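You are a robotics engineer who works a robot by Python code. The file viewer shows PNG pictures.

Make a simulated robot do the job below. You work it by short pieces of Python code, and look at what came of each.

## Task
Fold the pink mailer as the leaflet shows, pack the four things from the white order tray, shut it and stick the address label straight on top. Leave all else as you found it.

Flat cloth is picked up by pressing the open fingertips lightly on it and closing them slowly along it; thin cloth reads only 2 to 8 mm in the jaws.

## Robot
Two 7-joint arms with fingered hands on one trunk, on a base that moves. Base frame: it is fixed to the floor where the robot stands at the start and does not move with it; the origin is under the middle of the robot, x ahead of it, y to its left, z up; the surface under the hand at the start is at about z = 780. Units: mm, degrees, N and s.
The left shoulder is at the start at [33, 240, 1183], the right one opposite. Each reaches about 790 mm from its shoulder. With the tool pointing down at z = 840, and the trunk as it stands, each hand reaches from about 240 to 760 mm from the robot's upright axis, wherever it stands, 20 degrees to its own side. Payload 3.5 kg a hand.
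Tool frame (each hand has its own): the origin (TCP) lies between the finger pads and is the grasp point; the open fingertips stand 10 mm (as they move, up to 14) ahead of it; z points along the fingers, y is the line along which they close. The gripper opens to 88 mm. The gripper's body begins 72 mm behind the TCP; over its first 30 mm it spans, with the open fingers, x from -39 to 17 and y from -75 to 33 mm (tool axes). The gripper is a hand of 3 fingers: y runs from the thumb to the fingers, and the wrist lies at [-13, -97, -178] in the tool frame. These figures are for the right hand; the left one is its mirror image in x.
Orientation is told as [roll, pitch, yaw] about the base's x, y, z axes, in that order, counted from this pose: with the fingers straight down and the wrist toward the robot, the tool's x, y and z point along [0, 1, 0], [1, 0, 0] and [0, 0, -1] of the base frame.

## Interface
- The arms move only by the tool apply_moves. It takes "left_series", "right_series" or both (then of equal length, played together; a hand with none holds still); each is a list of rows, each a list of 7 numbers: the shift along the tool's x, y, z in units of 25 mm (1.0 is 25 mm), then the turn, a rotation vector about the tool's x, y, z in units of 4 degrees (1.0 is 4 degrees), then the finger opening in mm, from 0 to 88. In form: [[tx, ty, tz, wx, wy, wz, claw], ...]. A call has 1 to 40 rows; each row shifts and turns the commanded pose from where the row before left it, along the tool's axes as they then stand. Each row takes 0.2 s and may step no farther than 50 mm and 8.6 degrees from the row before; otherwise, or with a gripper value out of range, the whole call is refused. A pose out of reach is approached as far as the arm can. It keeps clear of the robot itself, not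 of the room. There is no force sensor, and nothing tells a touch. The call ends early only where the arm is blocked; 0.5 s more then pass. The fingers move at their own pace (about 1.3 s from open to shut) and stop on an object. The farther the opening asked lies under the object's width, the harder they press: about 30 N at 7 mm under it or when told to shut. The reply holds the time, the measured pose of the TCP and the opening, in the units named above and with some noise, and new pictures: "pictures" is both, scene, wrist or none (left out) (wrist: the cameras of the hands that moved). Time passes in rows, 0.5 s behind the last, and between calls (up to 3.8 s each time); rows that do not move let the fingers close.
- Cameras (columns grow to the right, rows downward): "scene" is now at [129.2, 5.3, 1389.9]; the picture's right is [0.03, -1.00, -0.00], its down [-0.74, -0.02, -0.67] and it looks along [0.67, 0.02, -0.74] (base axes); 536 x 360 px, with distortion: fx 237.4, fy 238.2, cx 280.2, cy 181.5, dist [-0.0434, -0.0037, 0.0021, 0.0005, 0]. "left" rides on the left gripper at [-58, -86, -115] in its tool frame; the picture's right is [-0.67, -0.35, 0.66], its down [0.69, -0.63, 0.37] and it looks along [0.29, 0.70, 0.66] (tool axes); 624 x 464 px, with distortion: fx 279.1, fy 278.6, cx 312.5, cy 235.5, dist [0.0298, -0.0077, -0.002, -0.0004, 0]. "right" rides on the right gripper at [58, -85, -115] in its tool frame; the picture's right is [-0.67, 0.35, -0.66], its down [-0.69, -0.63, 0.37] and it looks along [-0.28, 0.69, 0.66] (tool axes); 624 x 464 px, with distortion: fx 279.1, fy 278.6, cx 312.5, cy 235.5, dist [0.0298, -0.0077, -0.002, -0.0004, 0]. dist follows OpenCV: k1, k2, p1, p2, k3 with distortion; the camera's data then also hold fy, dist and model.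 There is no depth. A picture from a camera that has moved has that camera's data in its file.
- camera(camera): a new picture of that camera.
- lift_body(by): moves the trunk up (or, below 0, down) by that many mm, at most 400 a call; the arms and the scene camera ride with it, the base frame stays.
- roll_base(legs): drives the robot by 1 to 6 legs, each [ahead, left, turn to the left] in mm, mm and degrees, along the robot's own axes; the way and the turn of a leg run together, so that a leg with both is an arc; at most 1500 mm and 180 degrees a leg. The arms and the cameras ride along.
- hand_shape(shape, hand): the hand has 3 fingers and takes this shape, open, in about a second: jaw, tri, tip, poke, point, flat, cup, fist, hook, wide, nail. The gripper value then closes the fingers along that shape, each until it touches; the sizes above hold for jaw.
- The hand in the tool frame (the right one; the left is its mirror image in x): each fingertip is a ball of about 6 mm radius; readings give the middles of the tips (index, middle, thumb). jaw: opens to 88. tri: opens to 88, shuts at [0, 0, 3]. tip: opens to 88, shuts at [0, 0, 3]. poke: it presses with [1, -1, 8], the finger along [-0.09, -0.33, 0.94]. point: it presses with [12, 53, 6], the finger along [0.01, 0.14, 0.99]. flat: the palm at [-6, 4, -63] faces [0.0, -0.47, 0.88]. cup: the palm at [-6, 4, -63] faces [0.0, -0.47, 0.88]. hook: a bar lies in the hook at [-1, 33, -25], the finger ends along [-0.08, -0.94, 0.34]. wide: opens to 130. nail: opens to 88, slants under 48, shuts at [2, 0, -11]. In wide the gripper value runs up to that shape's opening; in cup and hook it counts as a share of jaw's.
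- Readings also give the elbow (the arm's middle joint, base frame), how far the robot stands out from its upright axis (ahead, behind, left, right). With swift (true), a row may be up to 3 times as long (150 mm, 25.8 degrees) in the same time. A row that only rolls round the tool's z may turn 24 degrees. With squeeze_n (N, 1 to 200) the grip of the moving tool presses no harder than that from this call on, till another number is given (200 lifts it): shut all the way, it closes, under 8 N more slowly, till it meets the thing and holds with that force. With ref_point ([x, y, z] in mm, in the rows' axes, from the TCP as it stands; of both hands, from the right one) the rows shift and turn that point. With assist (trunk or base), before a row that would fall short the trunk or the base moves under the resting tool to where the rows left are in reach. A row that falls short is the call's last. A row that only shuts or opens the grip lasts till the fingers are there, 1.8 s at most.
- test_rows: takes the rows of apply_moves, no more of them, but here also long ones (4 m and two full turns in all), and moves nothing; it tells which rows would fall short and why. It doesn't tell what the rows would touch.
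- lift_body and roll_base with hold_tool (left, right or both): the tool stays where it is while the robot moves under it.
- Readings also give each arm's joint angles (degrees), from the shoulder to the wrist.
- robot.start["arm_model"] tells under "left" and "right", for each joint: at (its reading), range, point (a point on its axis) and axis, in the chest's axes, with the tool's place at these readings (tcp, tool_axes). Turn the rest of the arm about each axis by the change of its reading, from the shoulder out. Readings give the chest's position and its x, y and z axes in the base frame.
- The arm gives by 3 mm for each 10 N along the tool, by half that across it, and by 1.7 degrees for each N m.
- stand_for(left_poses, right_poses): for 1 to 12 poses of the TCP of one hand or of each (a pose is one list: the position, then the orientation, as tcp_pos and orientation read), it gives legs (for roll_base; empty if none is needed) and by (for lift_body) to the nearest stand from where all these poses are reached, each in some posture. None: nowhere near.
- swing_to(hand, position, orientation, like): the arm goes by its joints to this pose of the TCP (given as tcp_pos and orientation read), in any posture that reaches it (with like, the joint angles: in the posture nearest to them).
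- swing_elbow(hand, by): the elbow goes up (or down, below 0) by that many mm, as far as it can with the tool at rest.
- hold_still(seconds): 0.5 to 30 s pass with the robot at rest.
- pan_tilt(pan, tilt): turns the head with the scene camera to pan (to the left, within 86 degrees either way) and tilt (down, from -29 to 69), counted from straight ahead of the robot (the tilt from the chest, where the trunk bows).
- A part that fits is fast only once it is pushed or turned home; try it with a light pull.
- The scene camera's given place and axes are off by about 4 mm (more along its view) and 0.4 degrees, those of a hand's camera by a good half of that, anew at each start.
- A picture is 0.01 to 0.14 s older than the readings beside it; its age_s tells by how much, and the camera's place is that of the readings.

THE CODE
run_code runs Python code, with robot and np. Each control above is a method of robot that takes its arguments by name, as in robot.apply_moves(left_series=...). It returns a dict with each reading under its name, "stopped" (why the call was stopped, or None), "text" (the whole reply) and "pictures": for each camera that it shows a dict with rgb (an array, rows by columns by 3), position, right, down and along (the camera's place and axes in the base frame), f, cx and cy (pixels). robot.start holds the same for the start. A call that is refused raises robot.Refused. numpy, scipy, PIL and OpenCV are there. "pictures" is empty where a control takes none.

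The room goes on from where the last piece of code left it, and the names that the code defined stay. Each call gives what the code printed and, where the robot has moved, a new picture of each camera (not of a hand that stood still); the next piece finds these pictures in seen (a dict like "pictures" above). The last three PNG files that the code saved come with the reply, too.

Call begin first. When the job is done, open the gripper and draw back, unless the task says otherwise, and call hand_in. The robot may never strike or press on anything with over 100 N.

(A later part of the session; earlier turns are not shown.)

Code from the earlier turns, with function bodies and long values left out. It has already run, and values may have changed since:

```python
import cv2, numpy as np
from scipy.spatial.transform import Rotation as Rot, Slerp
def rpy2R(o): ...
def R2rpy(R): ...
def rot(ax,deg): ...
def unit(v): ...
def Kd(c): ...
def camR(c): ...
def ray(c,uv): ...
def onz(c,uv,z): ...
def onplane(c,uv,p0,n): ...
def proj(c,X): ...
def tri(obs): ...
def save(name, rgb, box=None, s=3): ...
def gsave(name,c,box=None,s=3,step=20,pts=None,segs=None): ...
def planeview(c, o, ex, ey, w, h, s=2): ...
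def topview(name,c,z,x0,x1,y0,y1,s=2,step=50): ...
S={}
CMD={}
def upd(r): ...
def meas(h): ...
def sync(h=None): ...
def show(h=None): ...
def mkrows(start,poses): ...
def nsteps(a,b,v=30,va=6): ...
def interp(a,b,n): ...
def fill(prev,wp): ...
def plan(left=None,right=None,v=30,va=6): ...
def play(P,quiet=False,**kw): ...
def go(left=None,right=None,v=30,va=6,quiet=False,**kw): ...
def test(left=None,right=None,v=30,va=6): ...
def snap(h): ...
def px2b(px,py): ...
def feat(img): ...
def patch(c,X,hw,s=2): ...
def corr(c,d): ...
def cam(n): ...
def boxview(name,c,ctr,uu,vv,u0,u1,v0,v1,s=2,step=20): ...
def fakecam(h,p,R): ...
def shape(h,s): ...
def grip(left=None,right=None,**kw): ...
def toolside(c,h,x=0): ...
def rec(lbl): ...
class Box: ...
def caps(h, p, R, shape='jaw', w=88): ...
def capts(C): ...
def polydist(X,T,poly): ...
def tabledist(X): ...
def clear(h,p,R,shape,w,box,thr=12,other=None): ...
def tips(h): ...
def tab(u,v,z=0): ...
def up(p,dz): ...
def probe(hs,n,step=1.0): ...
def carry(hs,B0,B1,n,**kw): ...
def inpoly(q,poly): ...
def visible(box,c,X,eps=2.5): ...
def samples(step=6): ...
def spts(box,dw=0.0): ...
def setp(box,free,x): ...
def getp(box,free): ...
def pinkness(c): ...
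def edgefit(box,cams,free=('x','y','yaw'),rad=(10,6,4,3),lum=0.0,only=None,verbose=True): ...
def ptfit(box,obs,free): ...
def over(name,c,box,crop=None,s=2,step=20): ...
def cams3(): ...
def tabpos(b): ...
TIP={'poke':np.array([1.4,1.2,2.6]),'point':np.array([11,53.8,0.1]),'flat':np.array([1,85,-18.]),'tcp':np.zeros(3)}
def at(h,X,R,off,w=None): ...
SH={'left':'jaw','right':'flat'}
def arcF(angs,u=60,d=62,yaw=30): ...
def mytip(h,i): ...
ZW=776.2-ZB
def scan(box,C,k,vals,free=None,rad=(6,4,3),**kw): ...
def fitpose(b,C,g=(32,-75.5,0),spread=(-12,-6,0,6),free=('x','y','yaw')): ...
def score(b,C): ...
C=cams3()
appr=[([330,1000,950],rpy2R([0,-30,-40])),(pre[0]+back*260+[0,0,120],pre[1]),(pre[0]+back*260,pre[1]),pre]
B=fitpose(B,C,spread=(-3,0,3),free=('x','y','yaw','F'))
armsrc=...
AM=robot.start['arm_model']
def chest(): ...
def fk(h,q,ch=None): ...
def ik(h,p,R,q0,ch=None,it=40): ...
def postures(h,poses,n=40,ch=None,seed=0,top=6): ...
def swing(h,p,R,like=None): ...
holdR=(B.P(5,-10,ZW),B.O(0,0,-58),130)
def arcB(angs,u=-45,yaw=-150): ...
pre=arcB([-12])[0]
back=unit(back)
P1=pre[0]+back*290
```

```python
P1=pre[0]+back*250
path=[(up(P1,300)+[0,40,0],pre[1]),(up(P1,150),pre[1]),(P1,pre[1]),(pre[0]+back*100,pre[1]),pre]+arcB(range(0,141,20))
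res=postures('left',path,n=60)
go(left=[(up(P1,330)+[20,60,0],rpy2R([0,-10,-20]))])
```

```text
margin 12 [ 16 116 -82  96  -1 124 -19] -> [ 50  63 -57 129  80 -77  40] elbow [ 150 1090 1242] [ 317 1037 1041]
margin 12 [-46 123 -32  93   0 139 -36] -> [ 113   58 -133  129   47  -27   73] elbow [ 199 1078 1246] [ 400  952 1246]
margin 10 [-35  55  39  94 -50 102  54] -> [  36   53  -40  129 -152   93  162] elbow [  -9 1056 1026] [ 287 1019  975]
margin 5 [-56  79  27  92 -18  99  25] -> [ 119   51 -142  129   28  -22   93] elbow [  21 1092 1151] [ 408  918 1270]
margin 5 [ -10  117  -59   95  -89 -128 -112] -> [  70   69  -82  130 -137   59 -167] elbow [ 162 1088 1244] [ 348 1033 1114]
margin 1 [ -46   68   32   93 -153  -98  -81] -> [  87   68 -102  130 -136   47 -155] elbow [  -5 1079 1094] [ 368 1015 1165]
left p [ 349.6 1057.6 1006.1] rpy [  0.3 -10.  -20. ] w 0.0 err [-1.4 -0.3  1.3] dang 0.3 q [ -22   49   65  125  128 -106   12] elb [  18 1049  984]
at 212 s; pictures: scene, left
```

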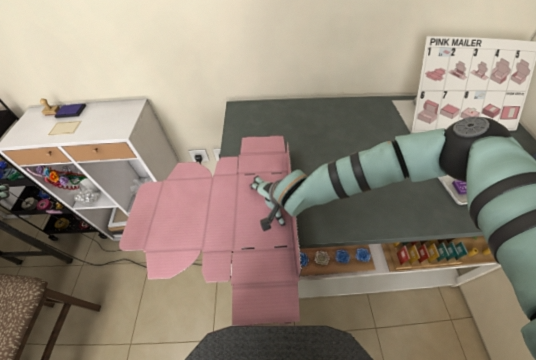

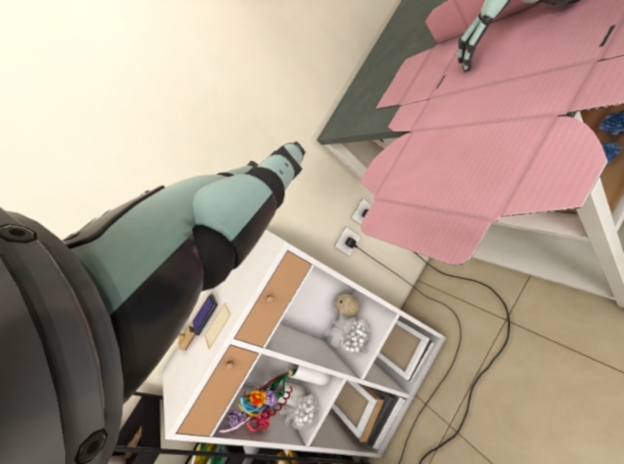

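```python
q,e=ik('left',path[0][0],pre[1],[-25,75,5,94,-35,110,25]); print(q,e)
try:
    swing('left',path[0][0],pre[1],like=q)
    test(left=path[1:])
except robot.Refused as ex: print(ex)
```

```text
[-52.8  76.3  27.4  92.2 -21.9  98.3  29.1] 0.03295458677413354
left p [ 331.3 1038.2  975.4] rpy [ -0.4 -56.2 -55.8] w 0.0 err [0. 0. 0.] dang 0.0 q [-54  75  30  94 -22  98  30] elb [   6 1085 1134]
every row is in reach
left fingertips at the last pose, as now bent (base frame): [[486.0, 643.0, 831.0], [506.0, 648.0, 824.0], [450.0, 653.0, 856.0]]
at 215 s; pictures: scene, left
```

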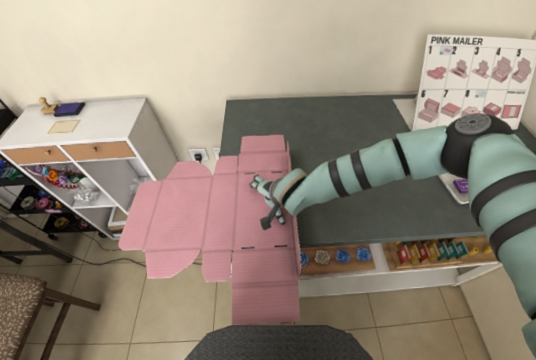

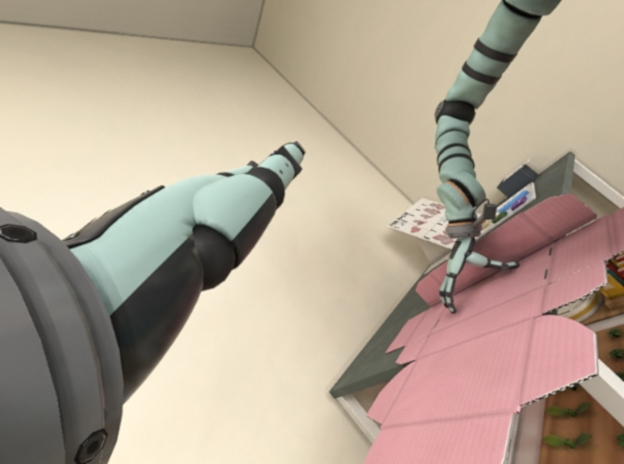

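```python
go(left=[path[1],(up(P1,-8),pre[1])],v=25); sync('left'); print(S['left_fingertips'])
TIP['flat']=mytip('left',1); pre=arcB([-12])[0]
go(left=[(pre[0]+back*100+[0,0,-8],pre[1]),pre],v=15)
print(B.inv(tips('left')))
C=cams3(); b=edgefit(B,C[:1]+C[2:],free=('x','y','yaw'),rad=(4,3))
```

```text
left p [331.6 998.2 666.7] rpy [  0.1 -56.  -56.2] w 0.0 err [ 0.6  0.3 -0.1] dang 0.1 q [  5  46 -26  28 -60 131 -11] elb [ 146 1017  914]
[[-9.8, 80.6, -20.9], [8.7, 88.5, -15.4], [-34.5, 47.7, -40.2]]
left p [468.9 790.4 673.2] rpy [  0.1 -55.9 -56.3] w 0.0 err [-1.1  0.6 -2.5] dang 0.1 q [  4  33 -20  67 -48  72  28] elb [144 966 875]
[[ -66.6  151.2  -30.1]
 [ -46.1  152.6  -26.6]
 [-105.2  168.7  -46.5]]
fit {'x': 553.2, 'y': 615.1, 'yaw': 93.9} n 518 inl 315
at 223 s; pictures: scene, left
```

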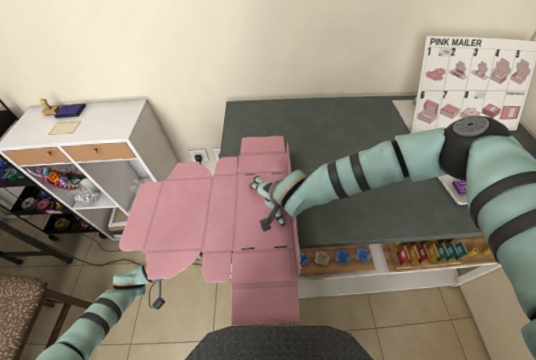

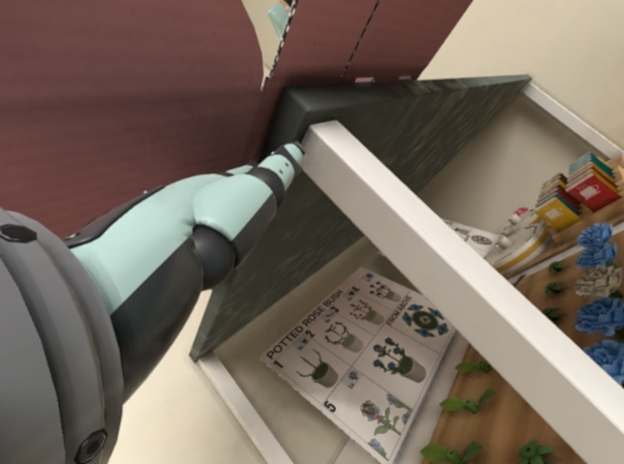

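```python
sync('left')
go(left=arcB([-5,0,6,12,20,30,40,50,60,70,80,90,98,105]),v=10,va=4)
C=cams3(); b=edgefit(B.copy(B=104),C,free=('x','y','yaw','B','lid'),rad=(10,6,4,3)); print(b.inv(tips('left')))
over('a.png',C[0],b,(130,60,430,340),4); over('b.png',C[1],b)
```

```text
left p [447.  745.5 817.4] rpy [  0.1  -6.9 -56. ] w 80.5 err [-1.2 -0.5  1.6] dang 0.2 q [  96   75 -129  132  -10  -22  102] elb [ 341 1037 1197]
fit {'x': 552.1, 'y': 615.1, 'yaw': 93.8, 'B': 98.2, 'lid': 2.3} n 827 inl 479
[[ -66.    65.8   64.9]
 [ -45.6   65.6   61.3]
 [-104.6   83.    81.3]]
at 228 s; pictures: scene, left, a.png, b.png
```

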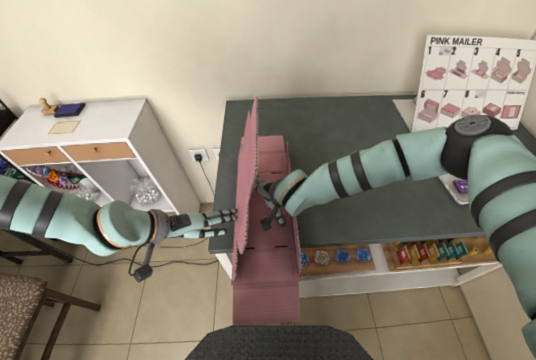

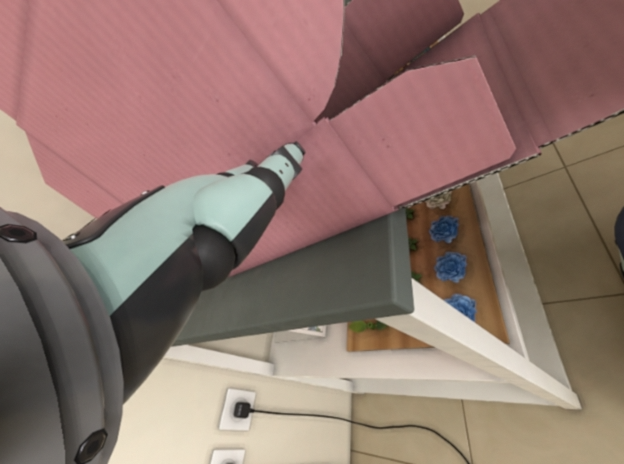

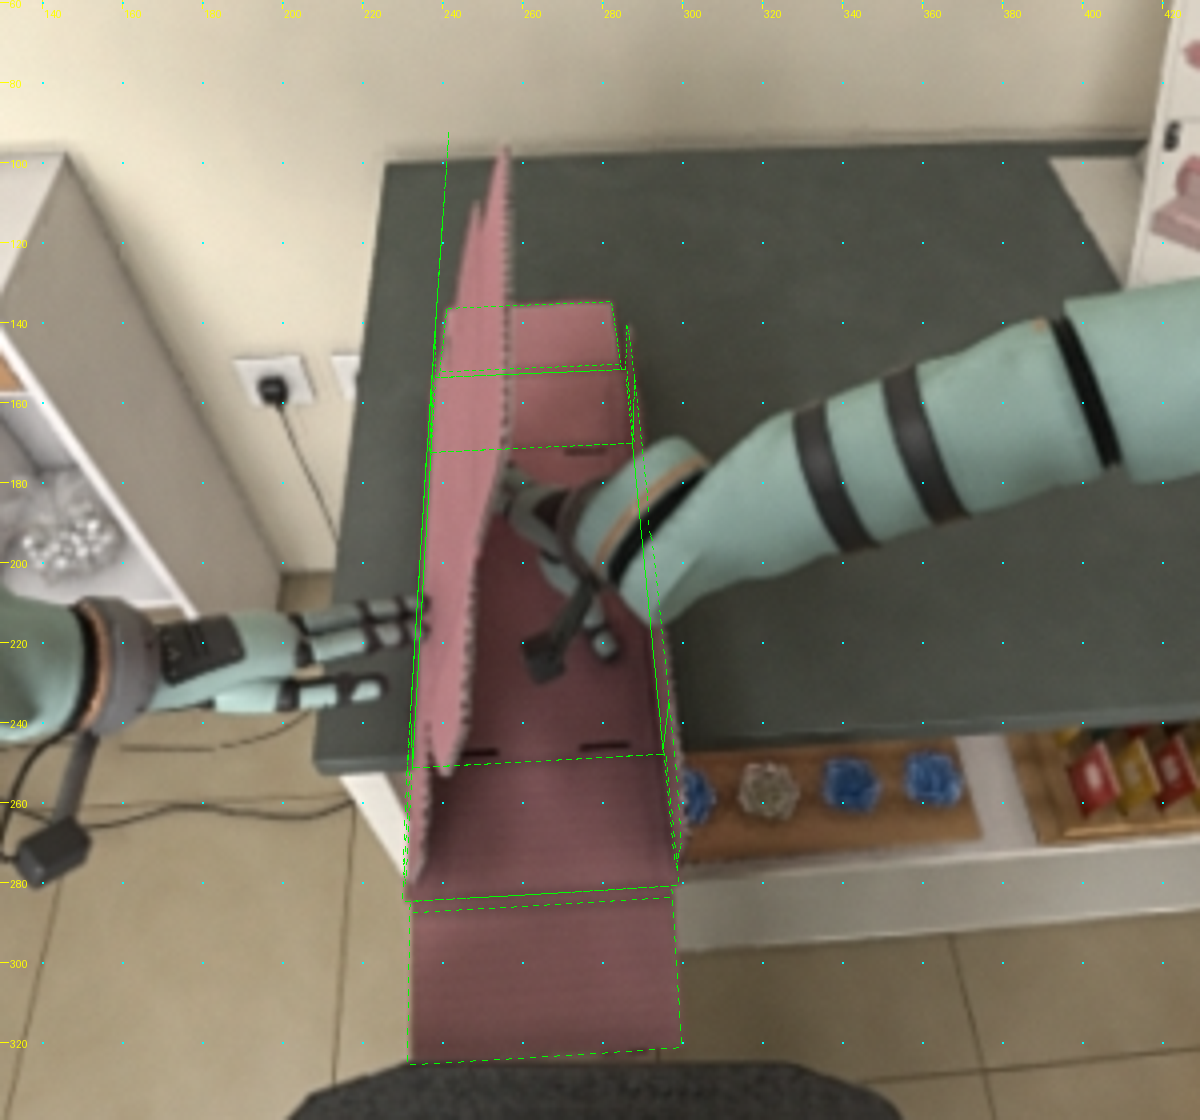

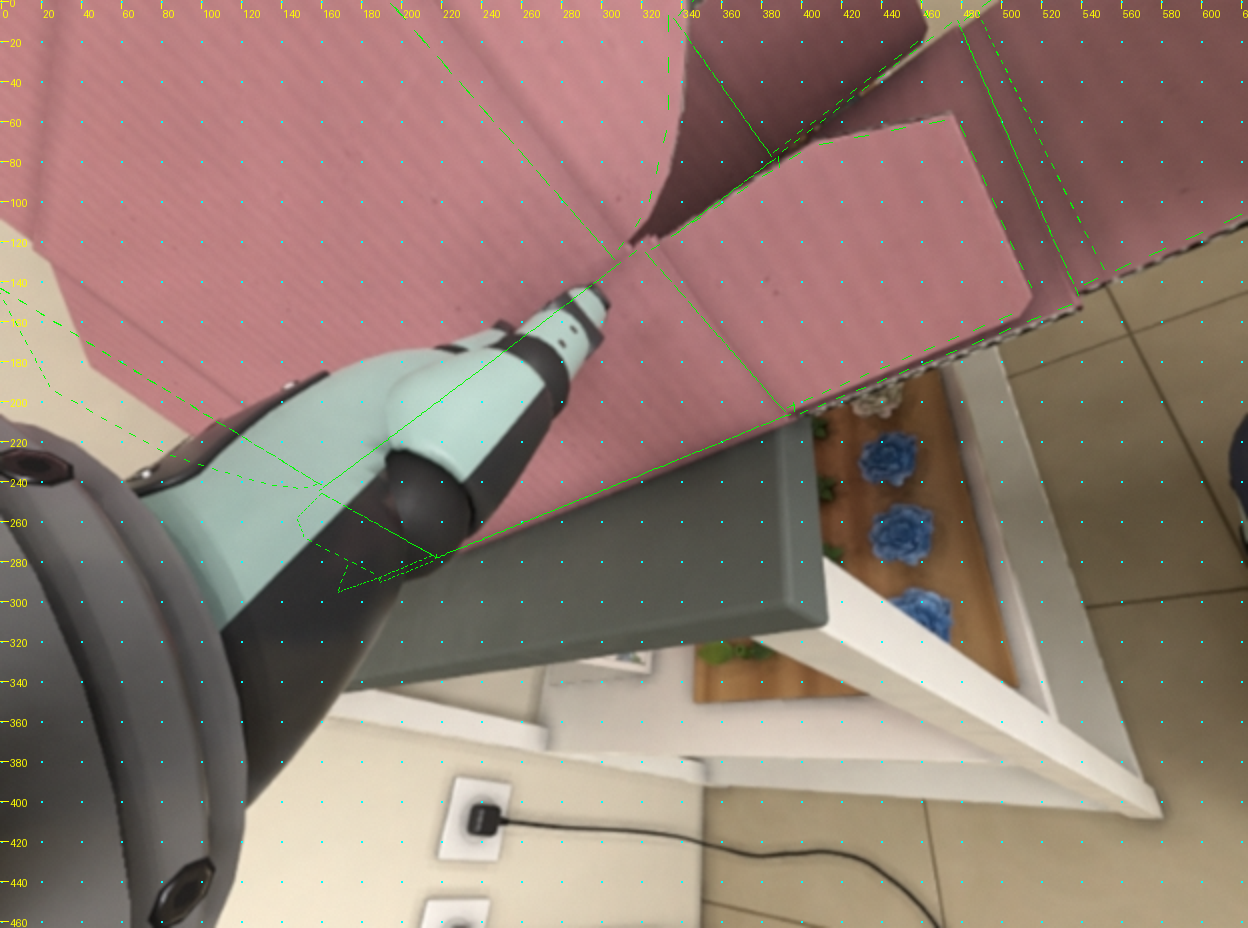

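```python
b=ptfit(B.copy(B=104),[(C[1],('B',-118,150.5),(326,117)),(C[1],('lid',-109.5,151.5),(313,121)),(C[1],('eBL',-189,132),(475,57)),(C[1],('eBL',-164,145.5),(405,70)),(C[1],('eBL',-189,82),(515,149)),(C[1],('dR',176,268),(21,124)),(C[1],('dR',176,215),(44,182))],('B','lid','eBL','dR'))
b=edgefit(b,C,free=('x','y','yaw','B','lid','eBL','SL','tuck'),rad=(4,3))
over('a.png',C[0],b,(130,60,430,340),4); over('b.png',C[1],b); over('c.png',C[2],b)
```

```text
ptfit {'B': 103.4, 'lid': 29.4, 'eBL': -1.7, 'dR': -102.6} [-4.4  1.  -3.   3.8  0.2  0.2 -2.3 -0.3  0.3 -0.4  2.5  6.3 14.   7.9]
fit {'x': 552.3, 'y': 615.5, 'yaw': 94.2, 'B': 98.3, 'lid': 38.7, 'eBL': -0.7, 'SL': -2.0, 'tuck': -0.6} n 449 inl 253
at 228 s; pictures: a.png, b.png, c.png
```

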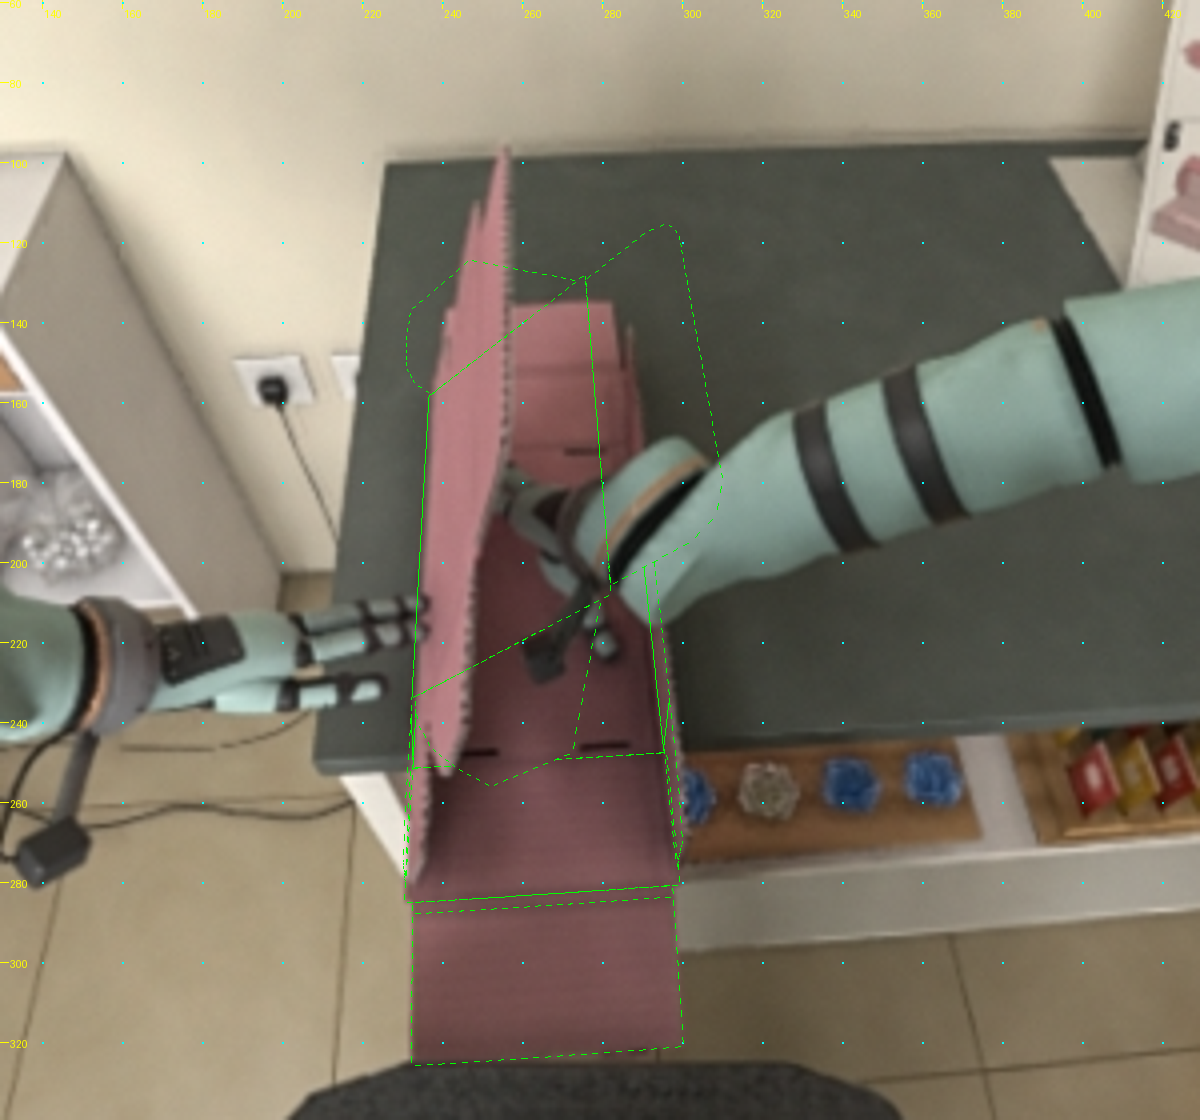

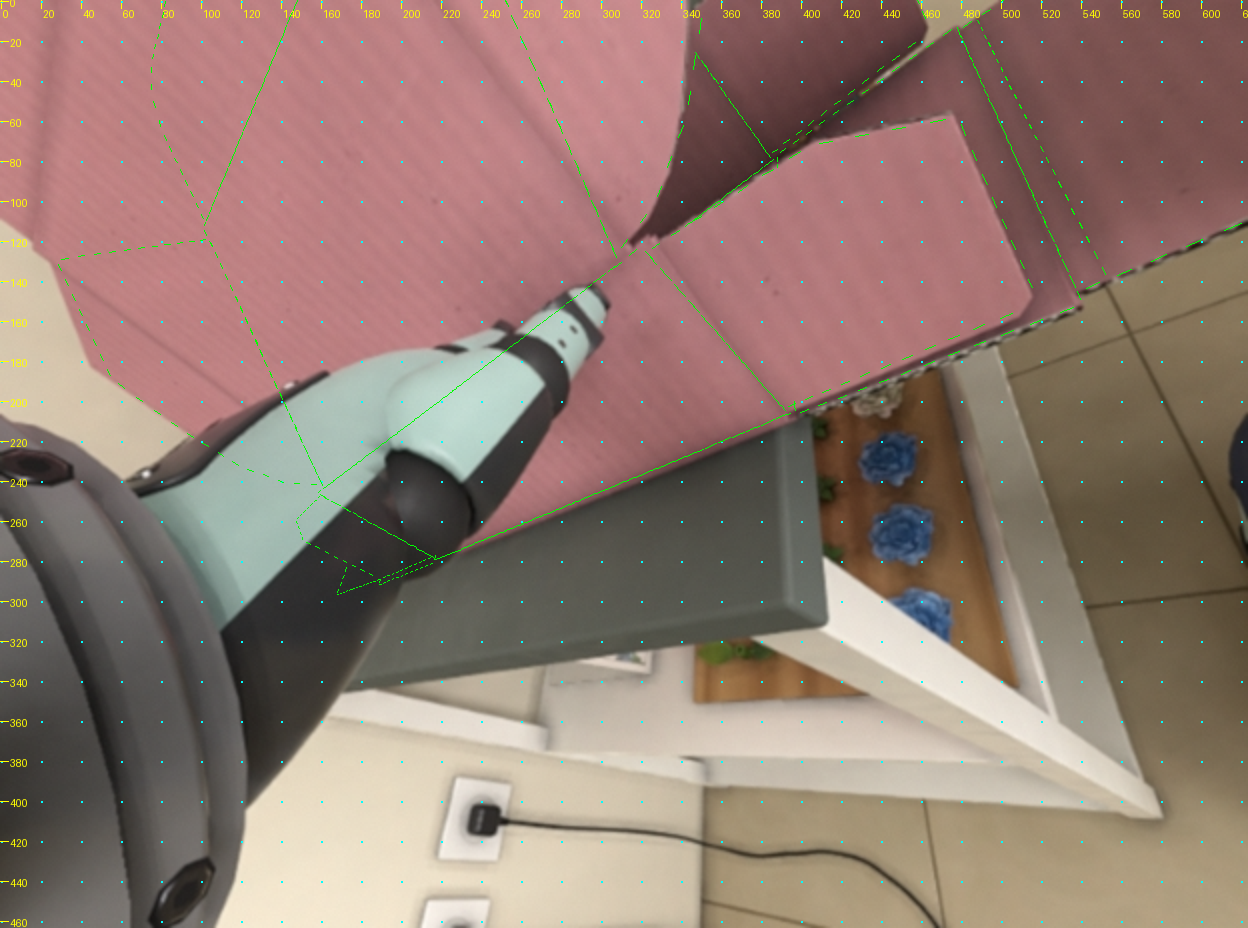

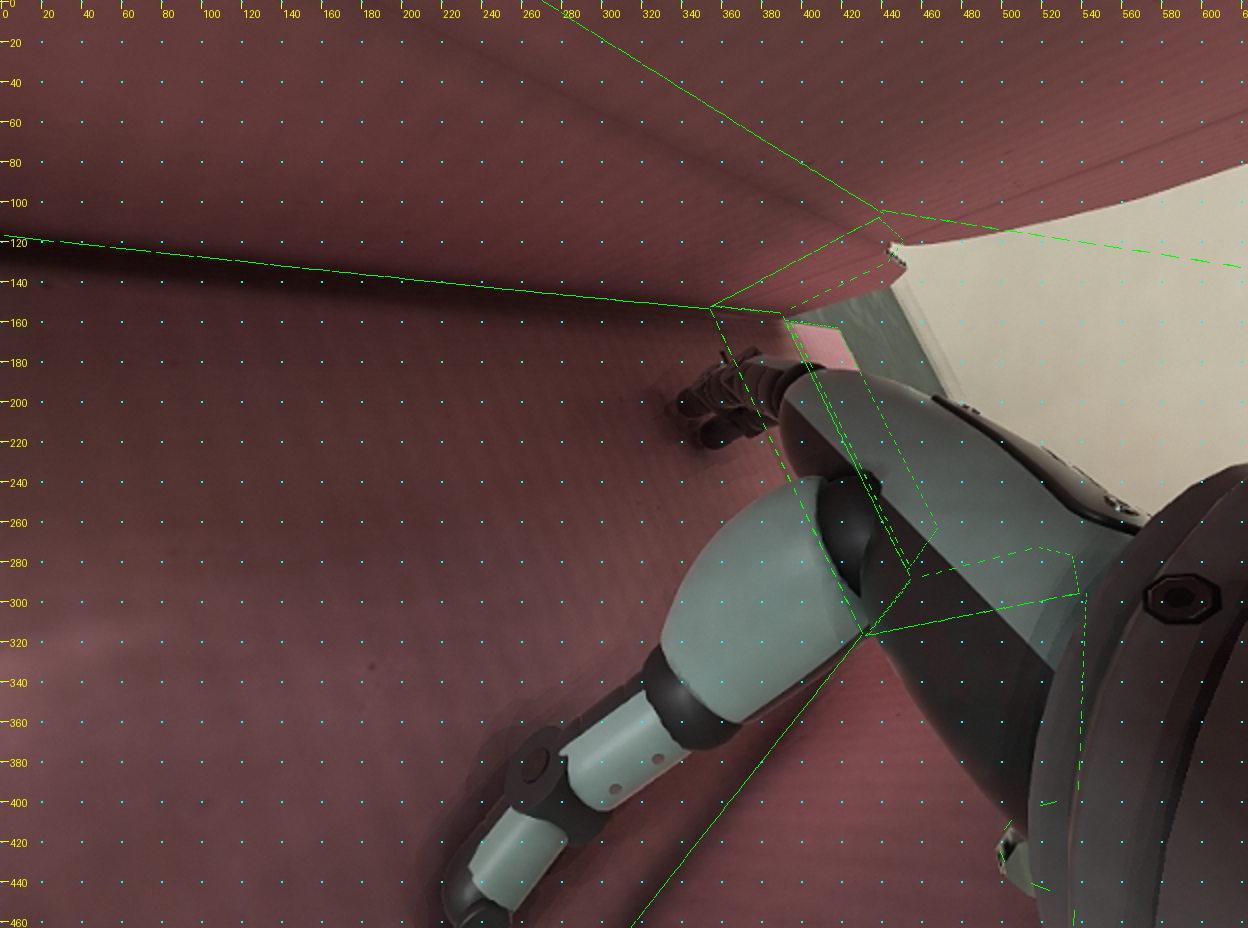

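```python
go(left=arcB([95,85,75,65,55,48]),v=10,va=4)
C=cams3(); B.a.update(B=60)
for a in (52,58,64,70): b=edgefit(B.copy(B=a),C,free=('B',),rad=(8,6,4,3),only=['B','lid','tuck','dL','dR','eBL','eBR'])
over('a.png',C[0],b,(100,60,430,340),4); over('b.png',C[1],b)
```

```text
left p [451.9 786.2 764.1] rpy [  0.  -29.1 -56.4] w 0.0 err [-1.7 -0.3 -0.8] dang 0.3 q [  3  64 -31 113 -63  22  94] elb [ 143 1074  988]
fit {'B': 62.1} n 276 inl 139
fit {'B': 62.1} n 274 inl 144
fit {'B': 62.1} n 270 inl 141
fit {'B': 62.5} n 249 inl 120
at 231 s; pictures: scene, left, a.png, b.png
```

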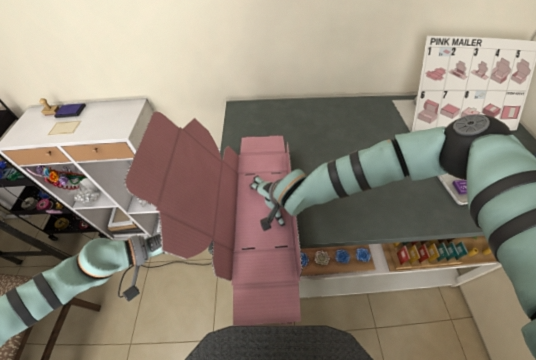

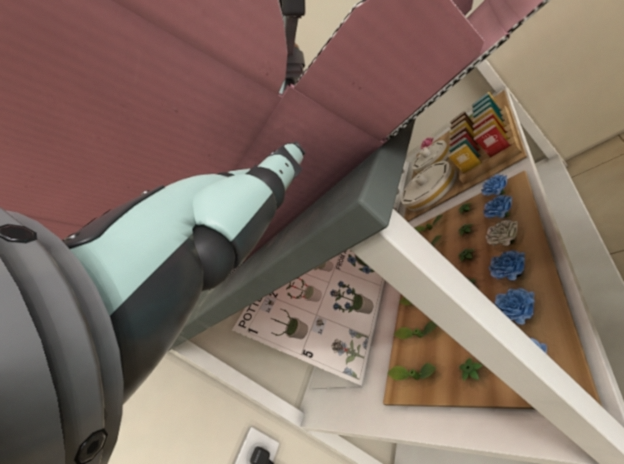

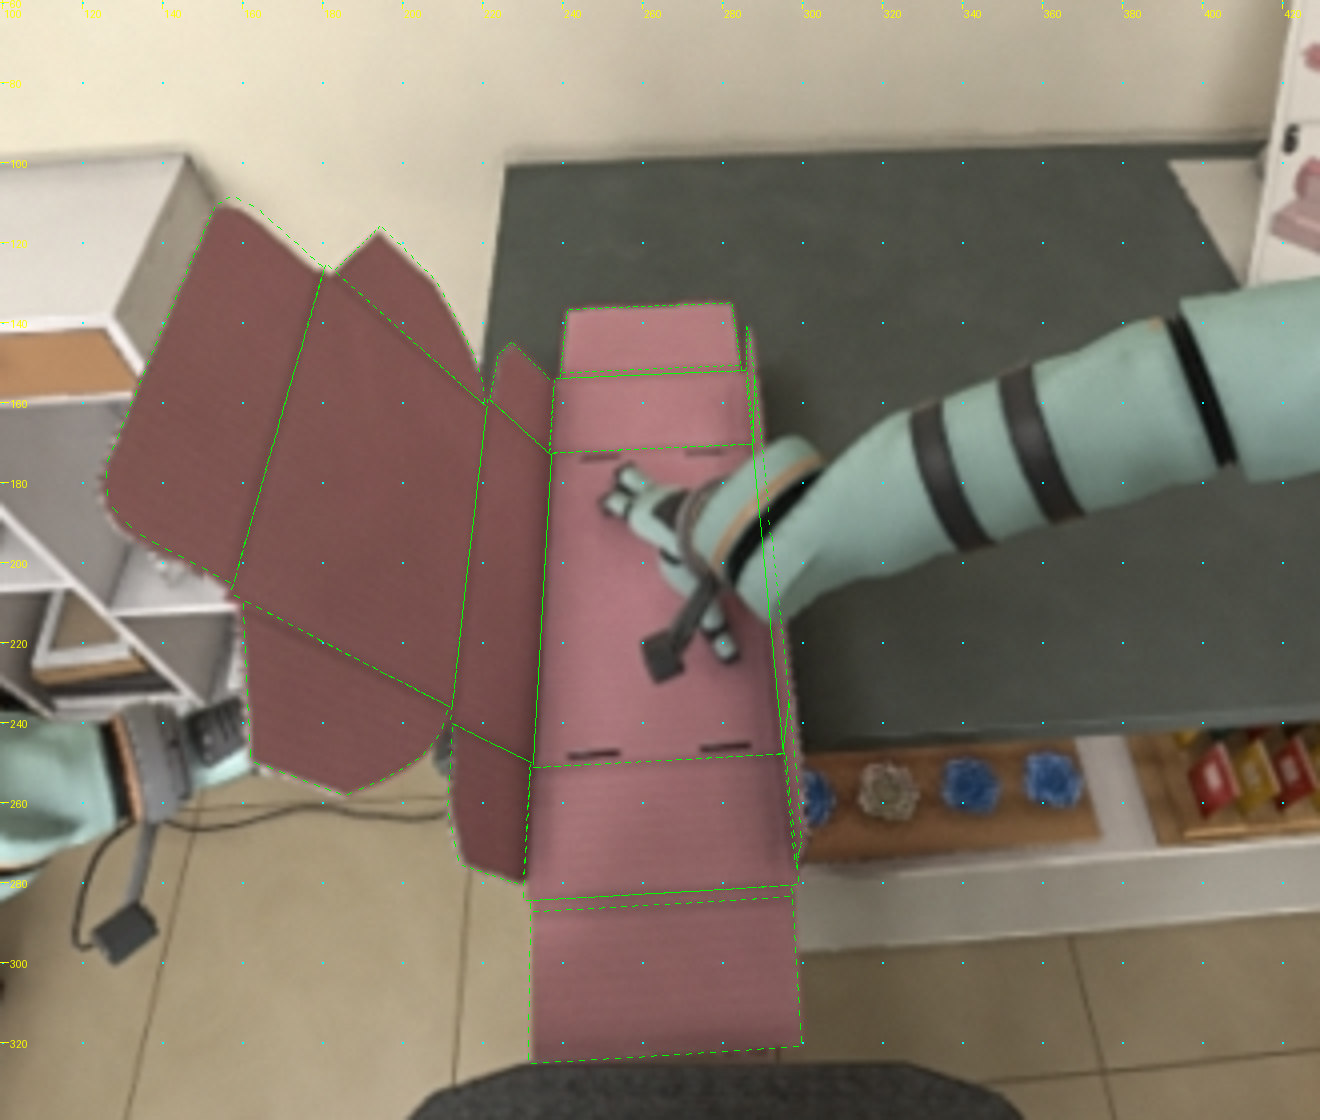

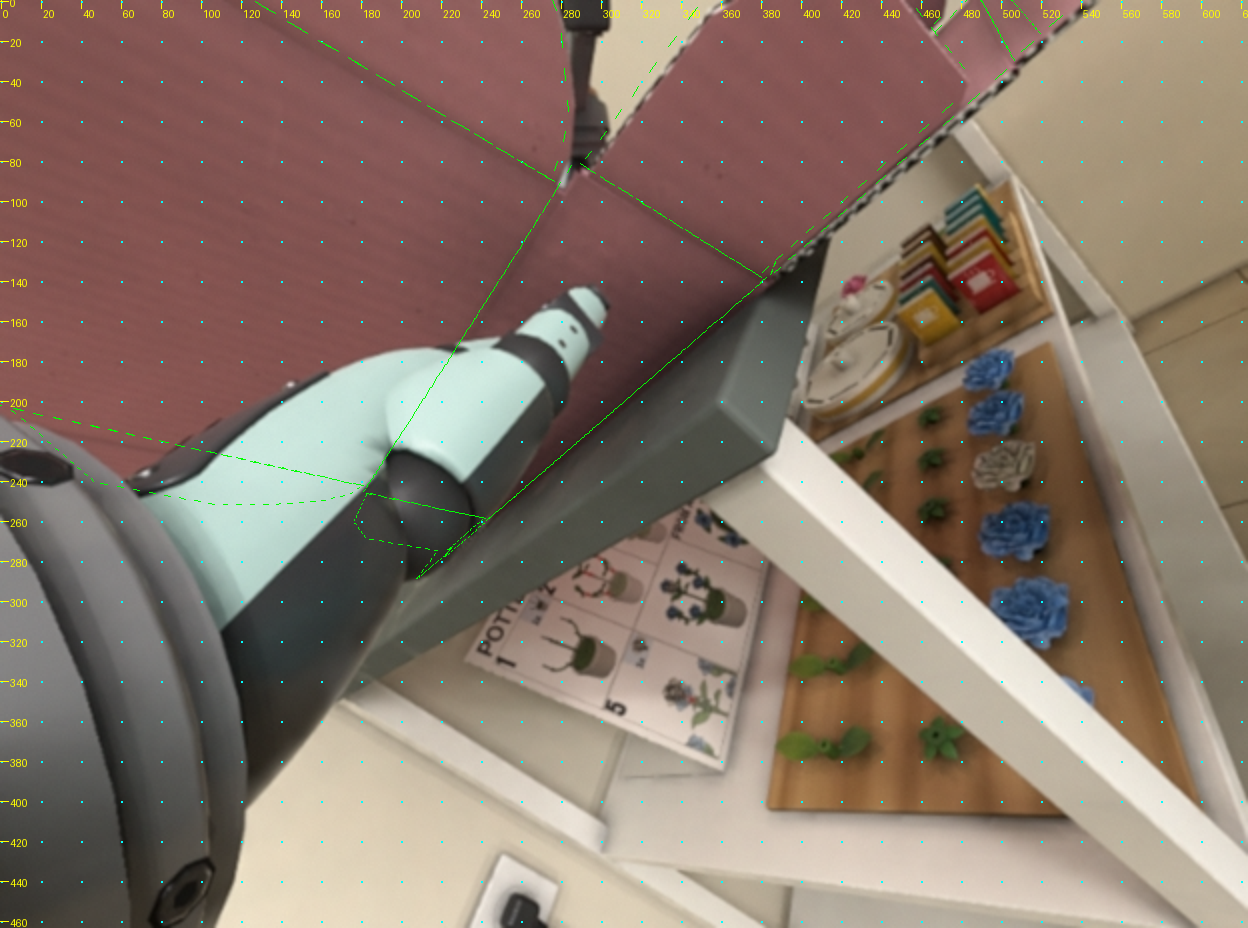

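```python
B.a['B']=62
go(right=[(up(CMD['right'][0],100),),(B.P(0,-170,110),B.O(0,0,-45))],v=20)
shape('right','flat'); CMD['right'][2]=88; SH['right']='flat'
Rs=B.O(0,-10,-34); X=B.P(-38,-75.5-1.5-7.5,8)
FR=np.array([-8.6,88.9,-15.8])
go(right=[at('right',X+B.M@[0,-40,60],Rs,FR),at('right',X+B.M@[0,-15,6],Rs,FR)],v=20); sync('right'); print(S['right_fingertips'])
C=cams3(); B=edgefit(B,C,free=('x','y','yaw','F','B'),rad=(6,4,3))
X=B.P(-38,-75.5-1.5-7.5,8); FR=mytip('right',1)
go(right=[at('right',X,Rs,FR)],v=8); print(B.inv(tips('right')))
for a in (90,120,140):
    p,R,_=arcB([a])[0]; b=B.copy(B=a); print(a,clear('left',p,R,'flat',88,b),clear('right',*CMD['right'][:2],'flat',88,b,thr=40))
sync('left'); test(left=arcB(range(60,141,10)))
```

```text
right p [562.6 445.  892.5] rpy [ 0.  -0.2 48.6] w 129.8 err [-1.5 -0.7  0.8] dang 0.3 q [ 109   64 -118  116   67  -24   53] elb [ 390  164 1244]
right p [471.9 444.5 764.5] rpy [-0.2 -9.8 59.7] w 80.5 err [ 0.5 -0.  -0.2] dang 0.3 q [ 63  67 -93 120  21 -22  58] elb [ 340  104 1082]
[[8.9, 80.3, -19.8], [-8.7, 88.6, -15.8], [33.6, 46.7, -39.6]]
fit {'x': 553.1, 'y': 609.2, 'yaw': 93.4, 'F': 93.9, 'B': 59.7} n 640 inl 418
right p [470.6 453.8 760.1] rpy [  0.1 -10.1  59.7] w 80.5 err [ 0.4 -0.1  1.3] dang 0.2 q [ 61  65 -92 120  20 -23  59] elb [ 341  105 1071]
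[[-57.  -82.4  12. ]
 [-37.5 -84.8   9.5]
 [-97.9 -99.1  25.6]]
90 {'B': ('index', -1.1), 'lid': ('index', 6.1)} {'base': ('mid', 4.5), 'F': ('index', -0.4), 'eFL': ('thumb', 24.0), 'SL': ('thumb', 31.4), 'table': ('mid', 3.6)}
120 {'B': ('mid', -0.5), 'lid': ('index', 4.8)} {'base': ('mid', 4.5), 'F': ('index', -0.4), 'eFL': ('thumb', 24.0), 'SL': ('thumb', 31.4), 'table': ('mid', 3.6)}
140 {'B': ('mid', -0.2), 'lid': ('index', 5.9)} {'base': ('mid', 4.5), 'F': ('index', -0.4), 'eFL': ('thumb', 24.0), 'SL': ('thumb', 31.4), 'table': ('mid', 3.6)}
every row is in reach
left fingertips at the last pose, as now bent (base frame): [[487.0, 637.0, 833.0], [504.0, 646.0, 824.0], [451.0, 648.0, 859.0]]
at 239 s; pictures: scene, right
```

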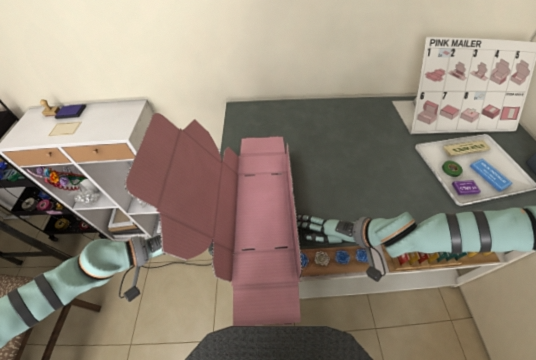

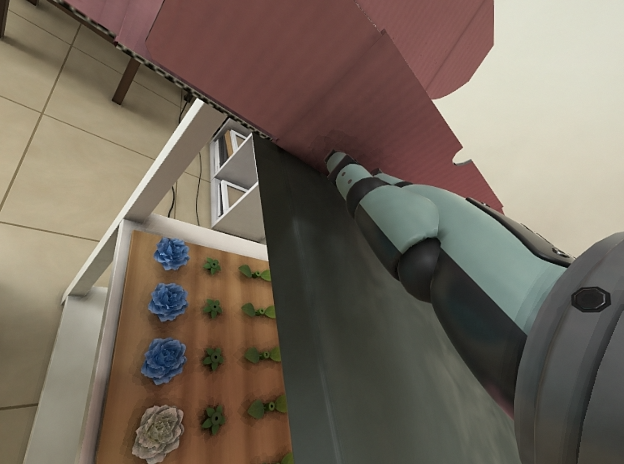

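```python
go(left=arcB([55,65,75,85,95,105,113,120],u=-38),v=8,va=4)
C=cams3(); b=edgefit(B.copy(B=120),C,free=('x','y','yaw','B'),rad=(10,6,4,3)); print(b.inv(tips('left')))
over('a.png',C[0],b,(130,60,430,340),4)
```

```text
left p [457.1 730.7 826.4] rpy [  0.2   1.2 -55.7] w 80.6 err [1.3 2.6 2.4] dang 0.9 q [ 112   62 -141  130   -2  -24  110] elb [ 385  974 1245]
fit {'x': 556.5, 'y': 608.3, 'yaw': 94.8, 'B': 123.0} n 468 inl 211
[[-57.2  55.   64.8]
 [-38.7  58.6  56.1]
 [-95.1  70.9  83.8]]
at 242 s; pictures: scene, left, a.png
```

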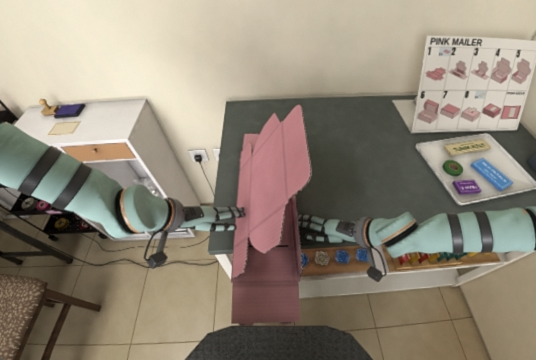

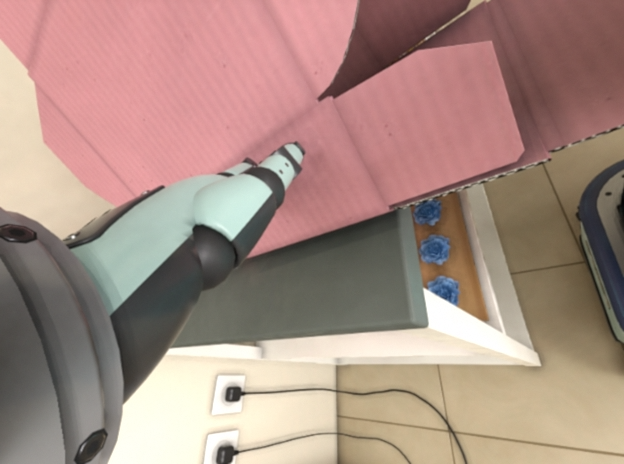

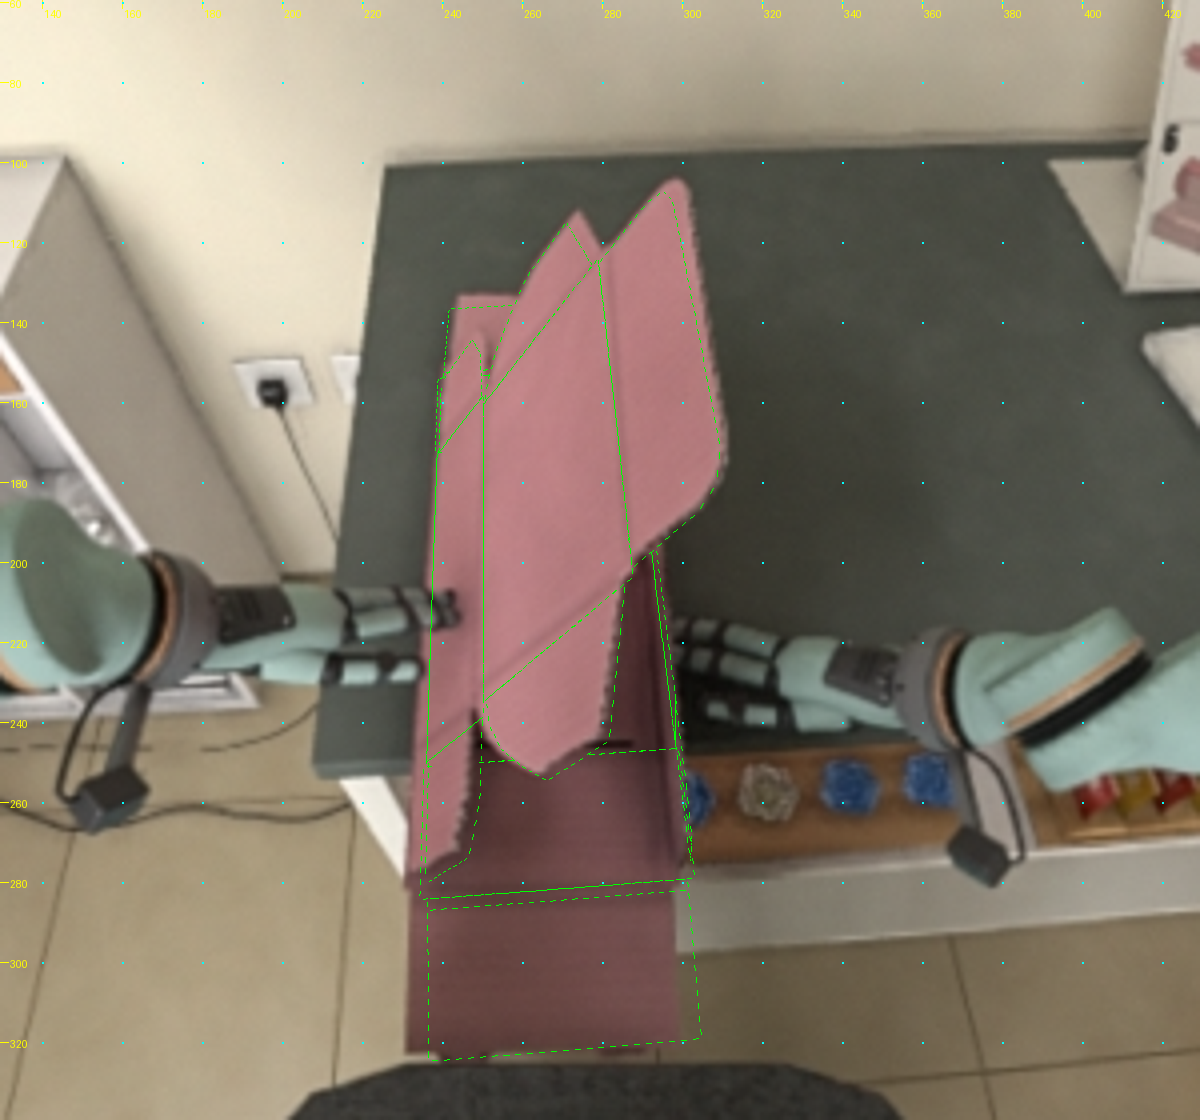

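```python
def multifit(b,C,free,n=12,sig=None,rad=(8,5,3),seed=0,**kw):
    rng=np.random.default_rng(seed); x0=getp(b,free); sg=np.array([(sig or {}).get(k,{'x':5,'y':5,'yaw':2,'z':1}.get(k,5)) for k in free]); out=[]
    for i in range(n):
        bb=edgefit(setp(b,free,x0+(rng.normal(size=len(x0))*sg if i else 0)),C,free=free,rad=rad,verbose=False,**kw); out.append((score(bb,C),bb))
    out.sort(key=lambda t:-t[0])
    for s_,bb in out[:3]: print('%.1f'%s_,dict(zip(free,np.round(getp(bb,free),1).tolist())))
    return out[0][1]
b0=b.copy(); b0.yaw=92.5; b0.x=561; b0.y=610
b=multifit(b0,C,('x','y','yaw','B','F'),n=8); print(b.inv(tips('left')))
over('a.png',C[0],b,(130,60,430,340),4); over('b.png',C[1],b)
```

```text
258.5 {'x': 558.2, 'y': 608.3, 'yaw': 94.6, 'B': 123.1, 'F': 93.1}
258.5 {'x': 558.1, 'y': 608.3, 'yaw': 94.6, 'B': 123.1, 'F': 93.1}
243.6 {'x': 557.9, 'y': 604.1, 'yaw': 91.5, 'B': 123.4, 'F': 92.2}
[[-59.   55.   64.8]
 [-40.5  58.6  56.1]
 [-97.   70.8  83.8]]
at 242 s; pictures: a.png, b.png
```

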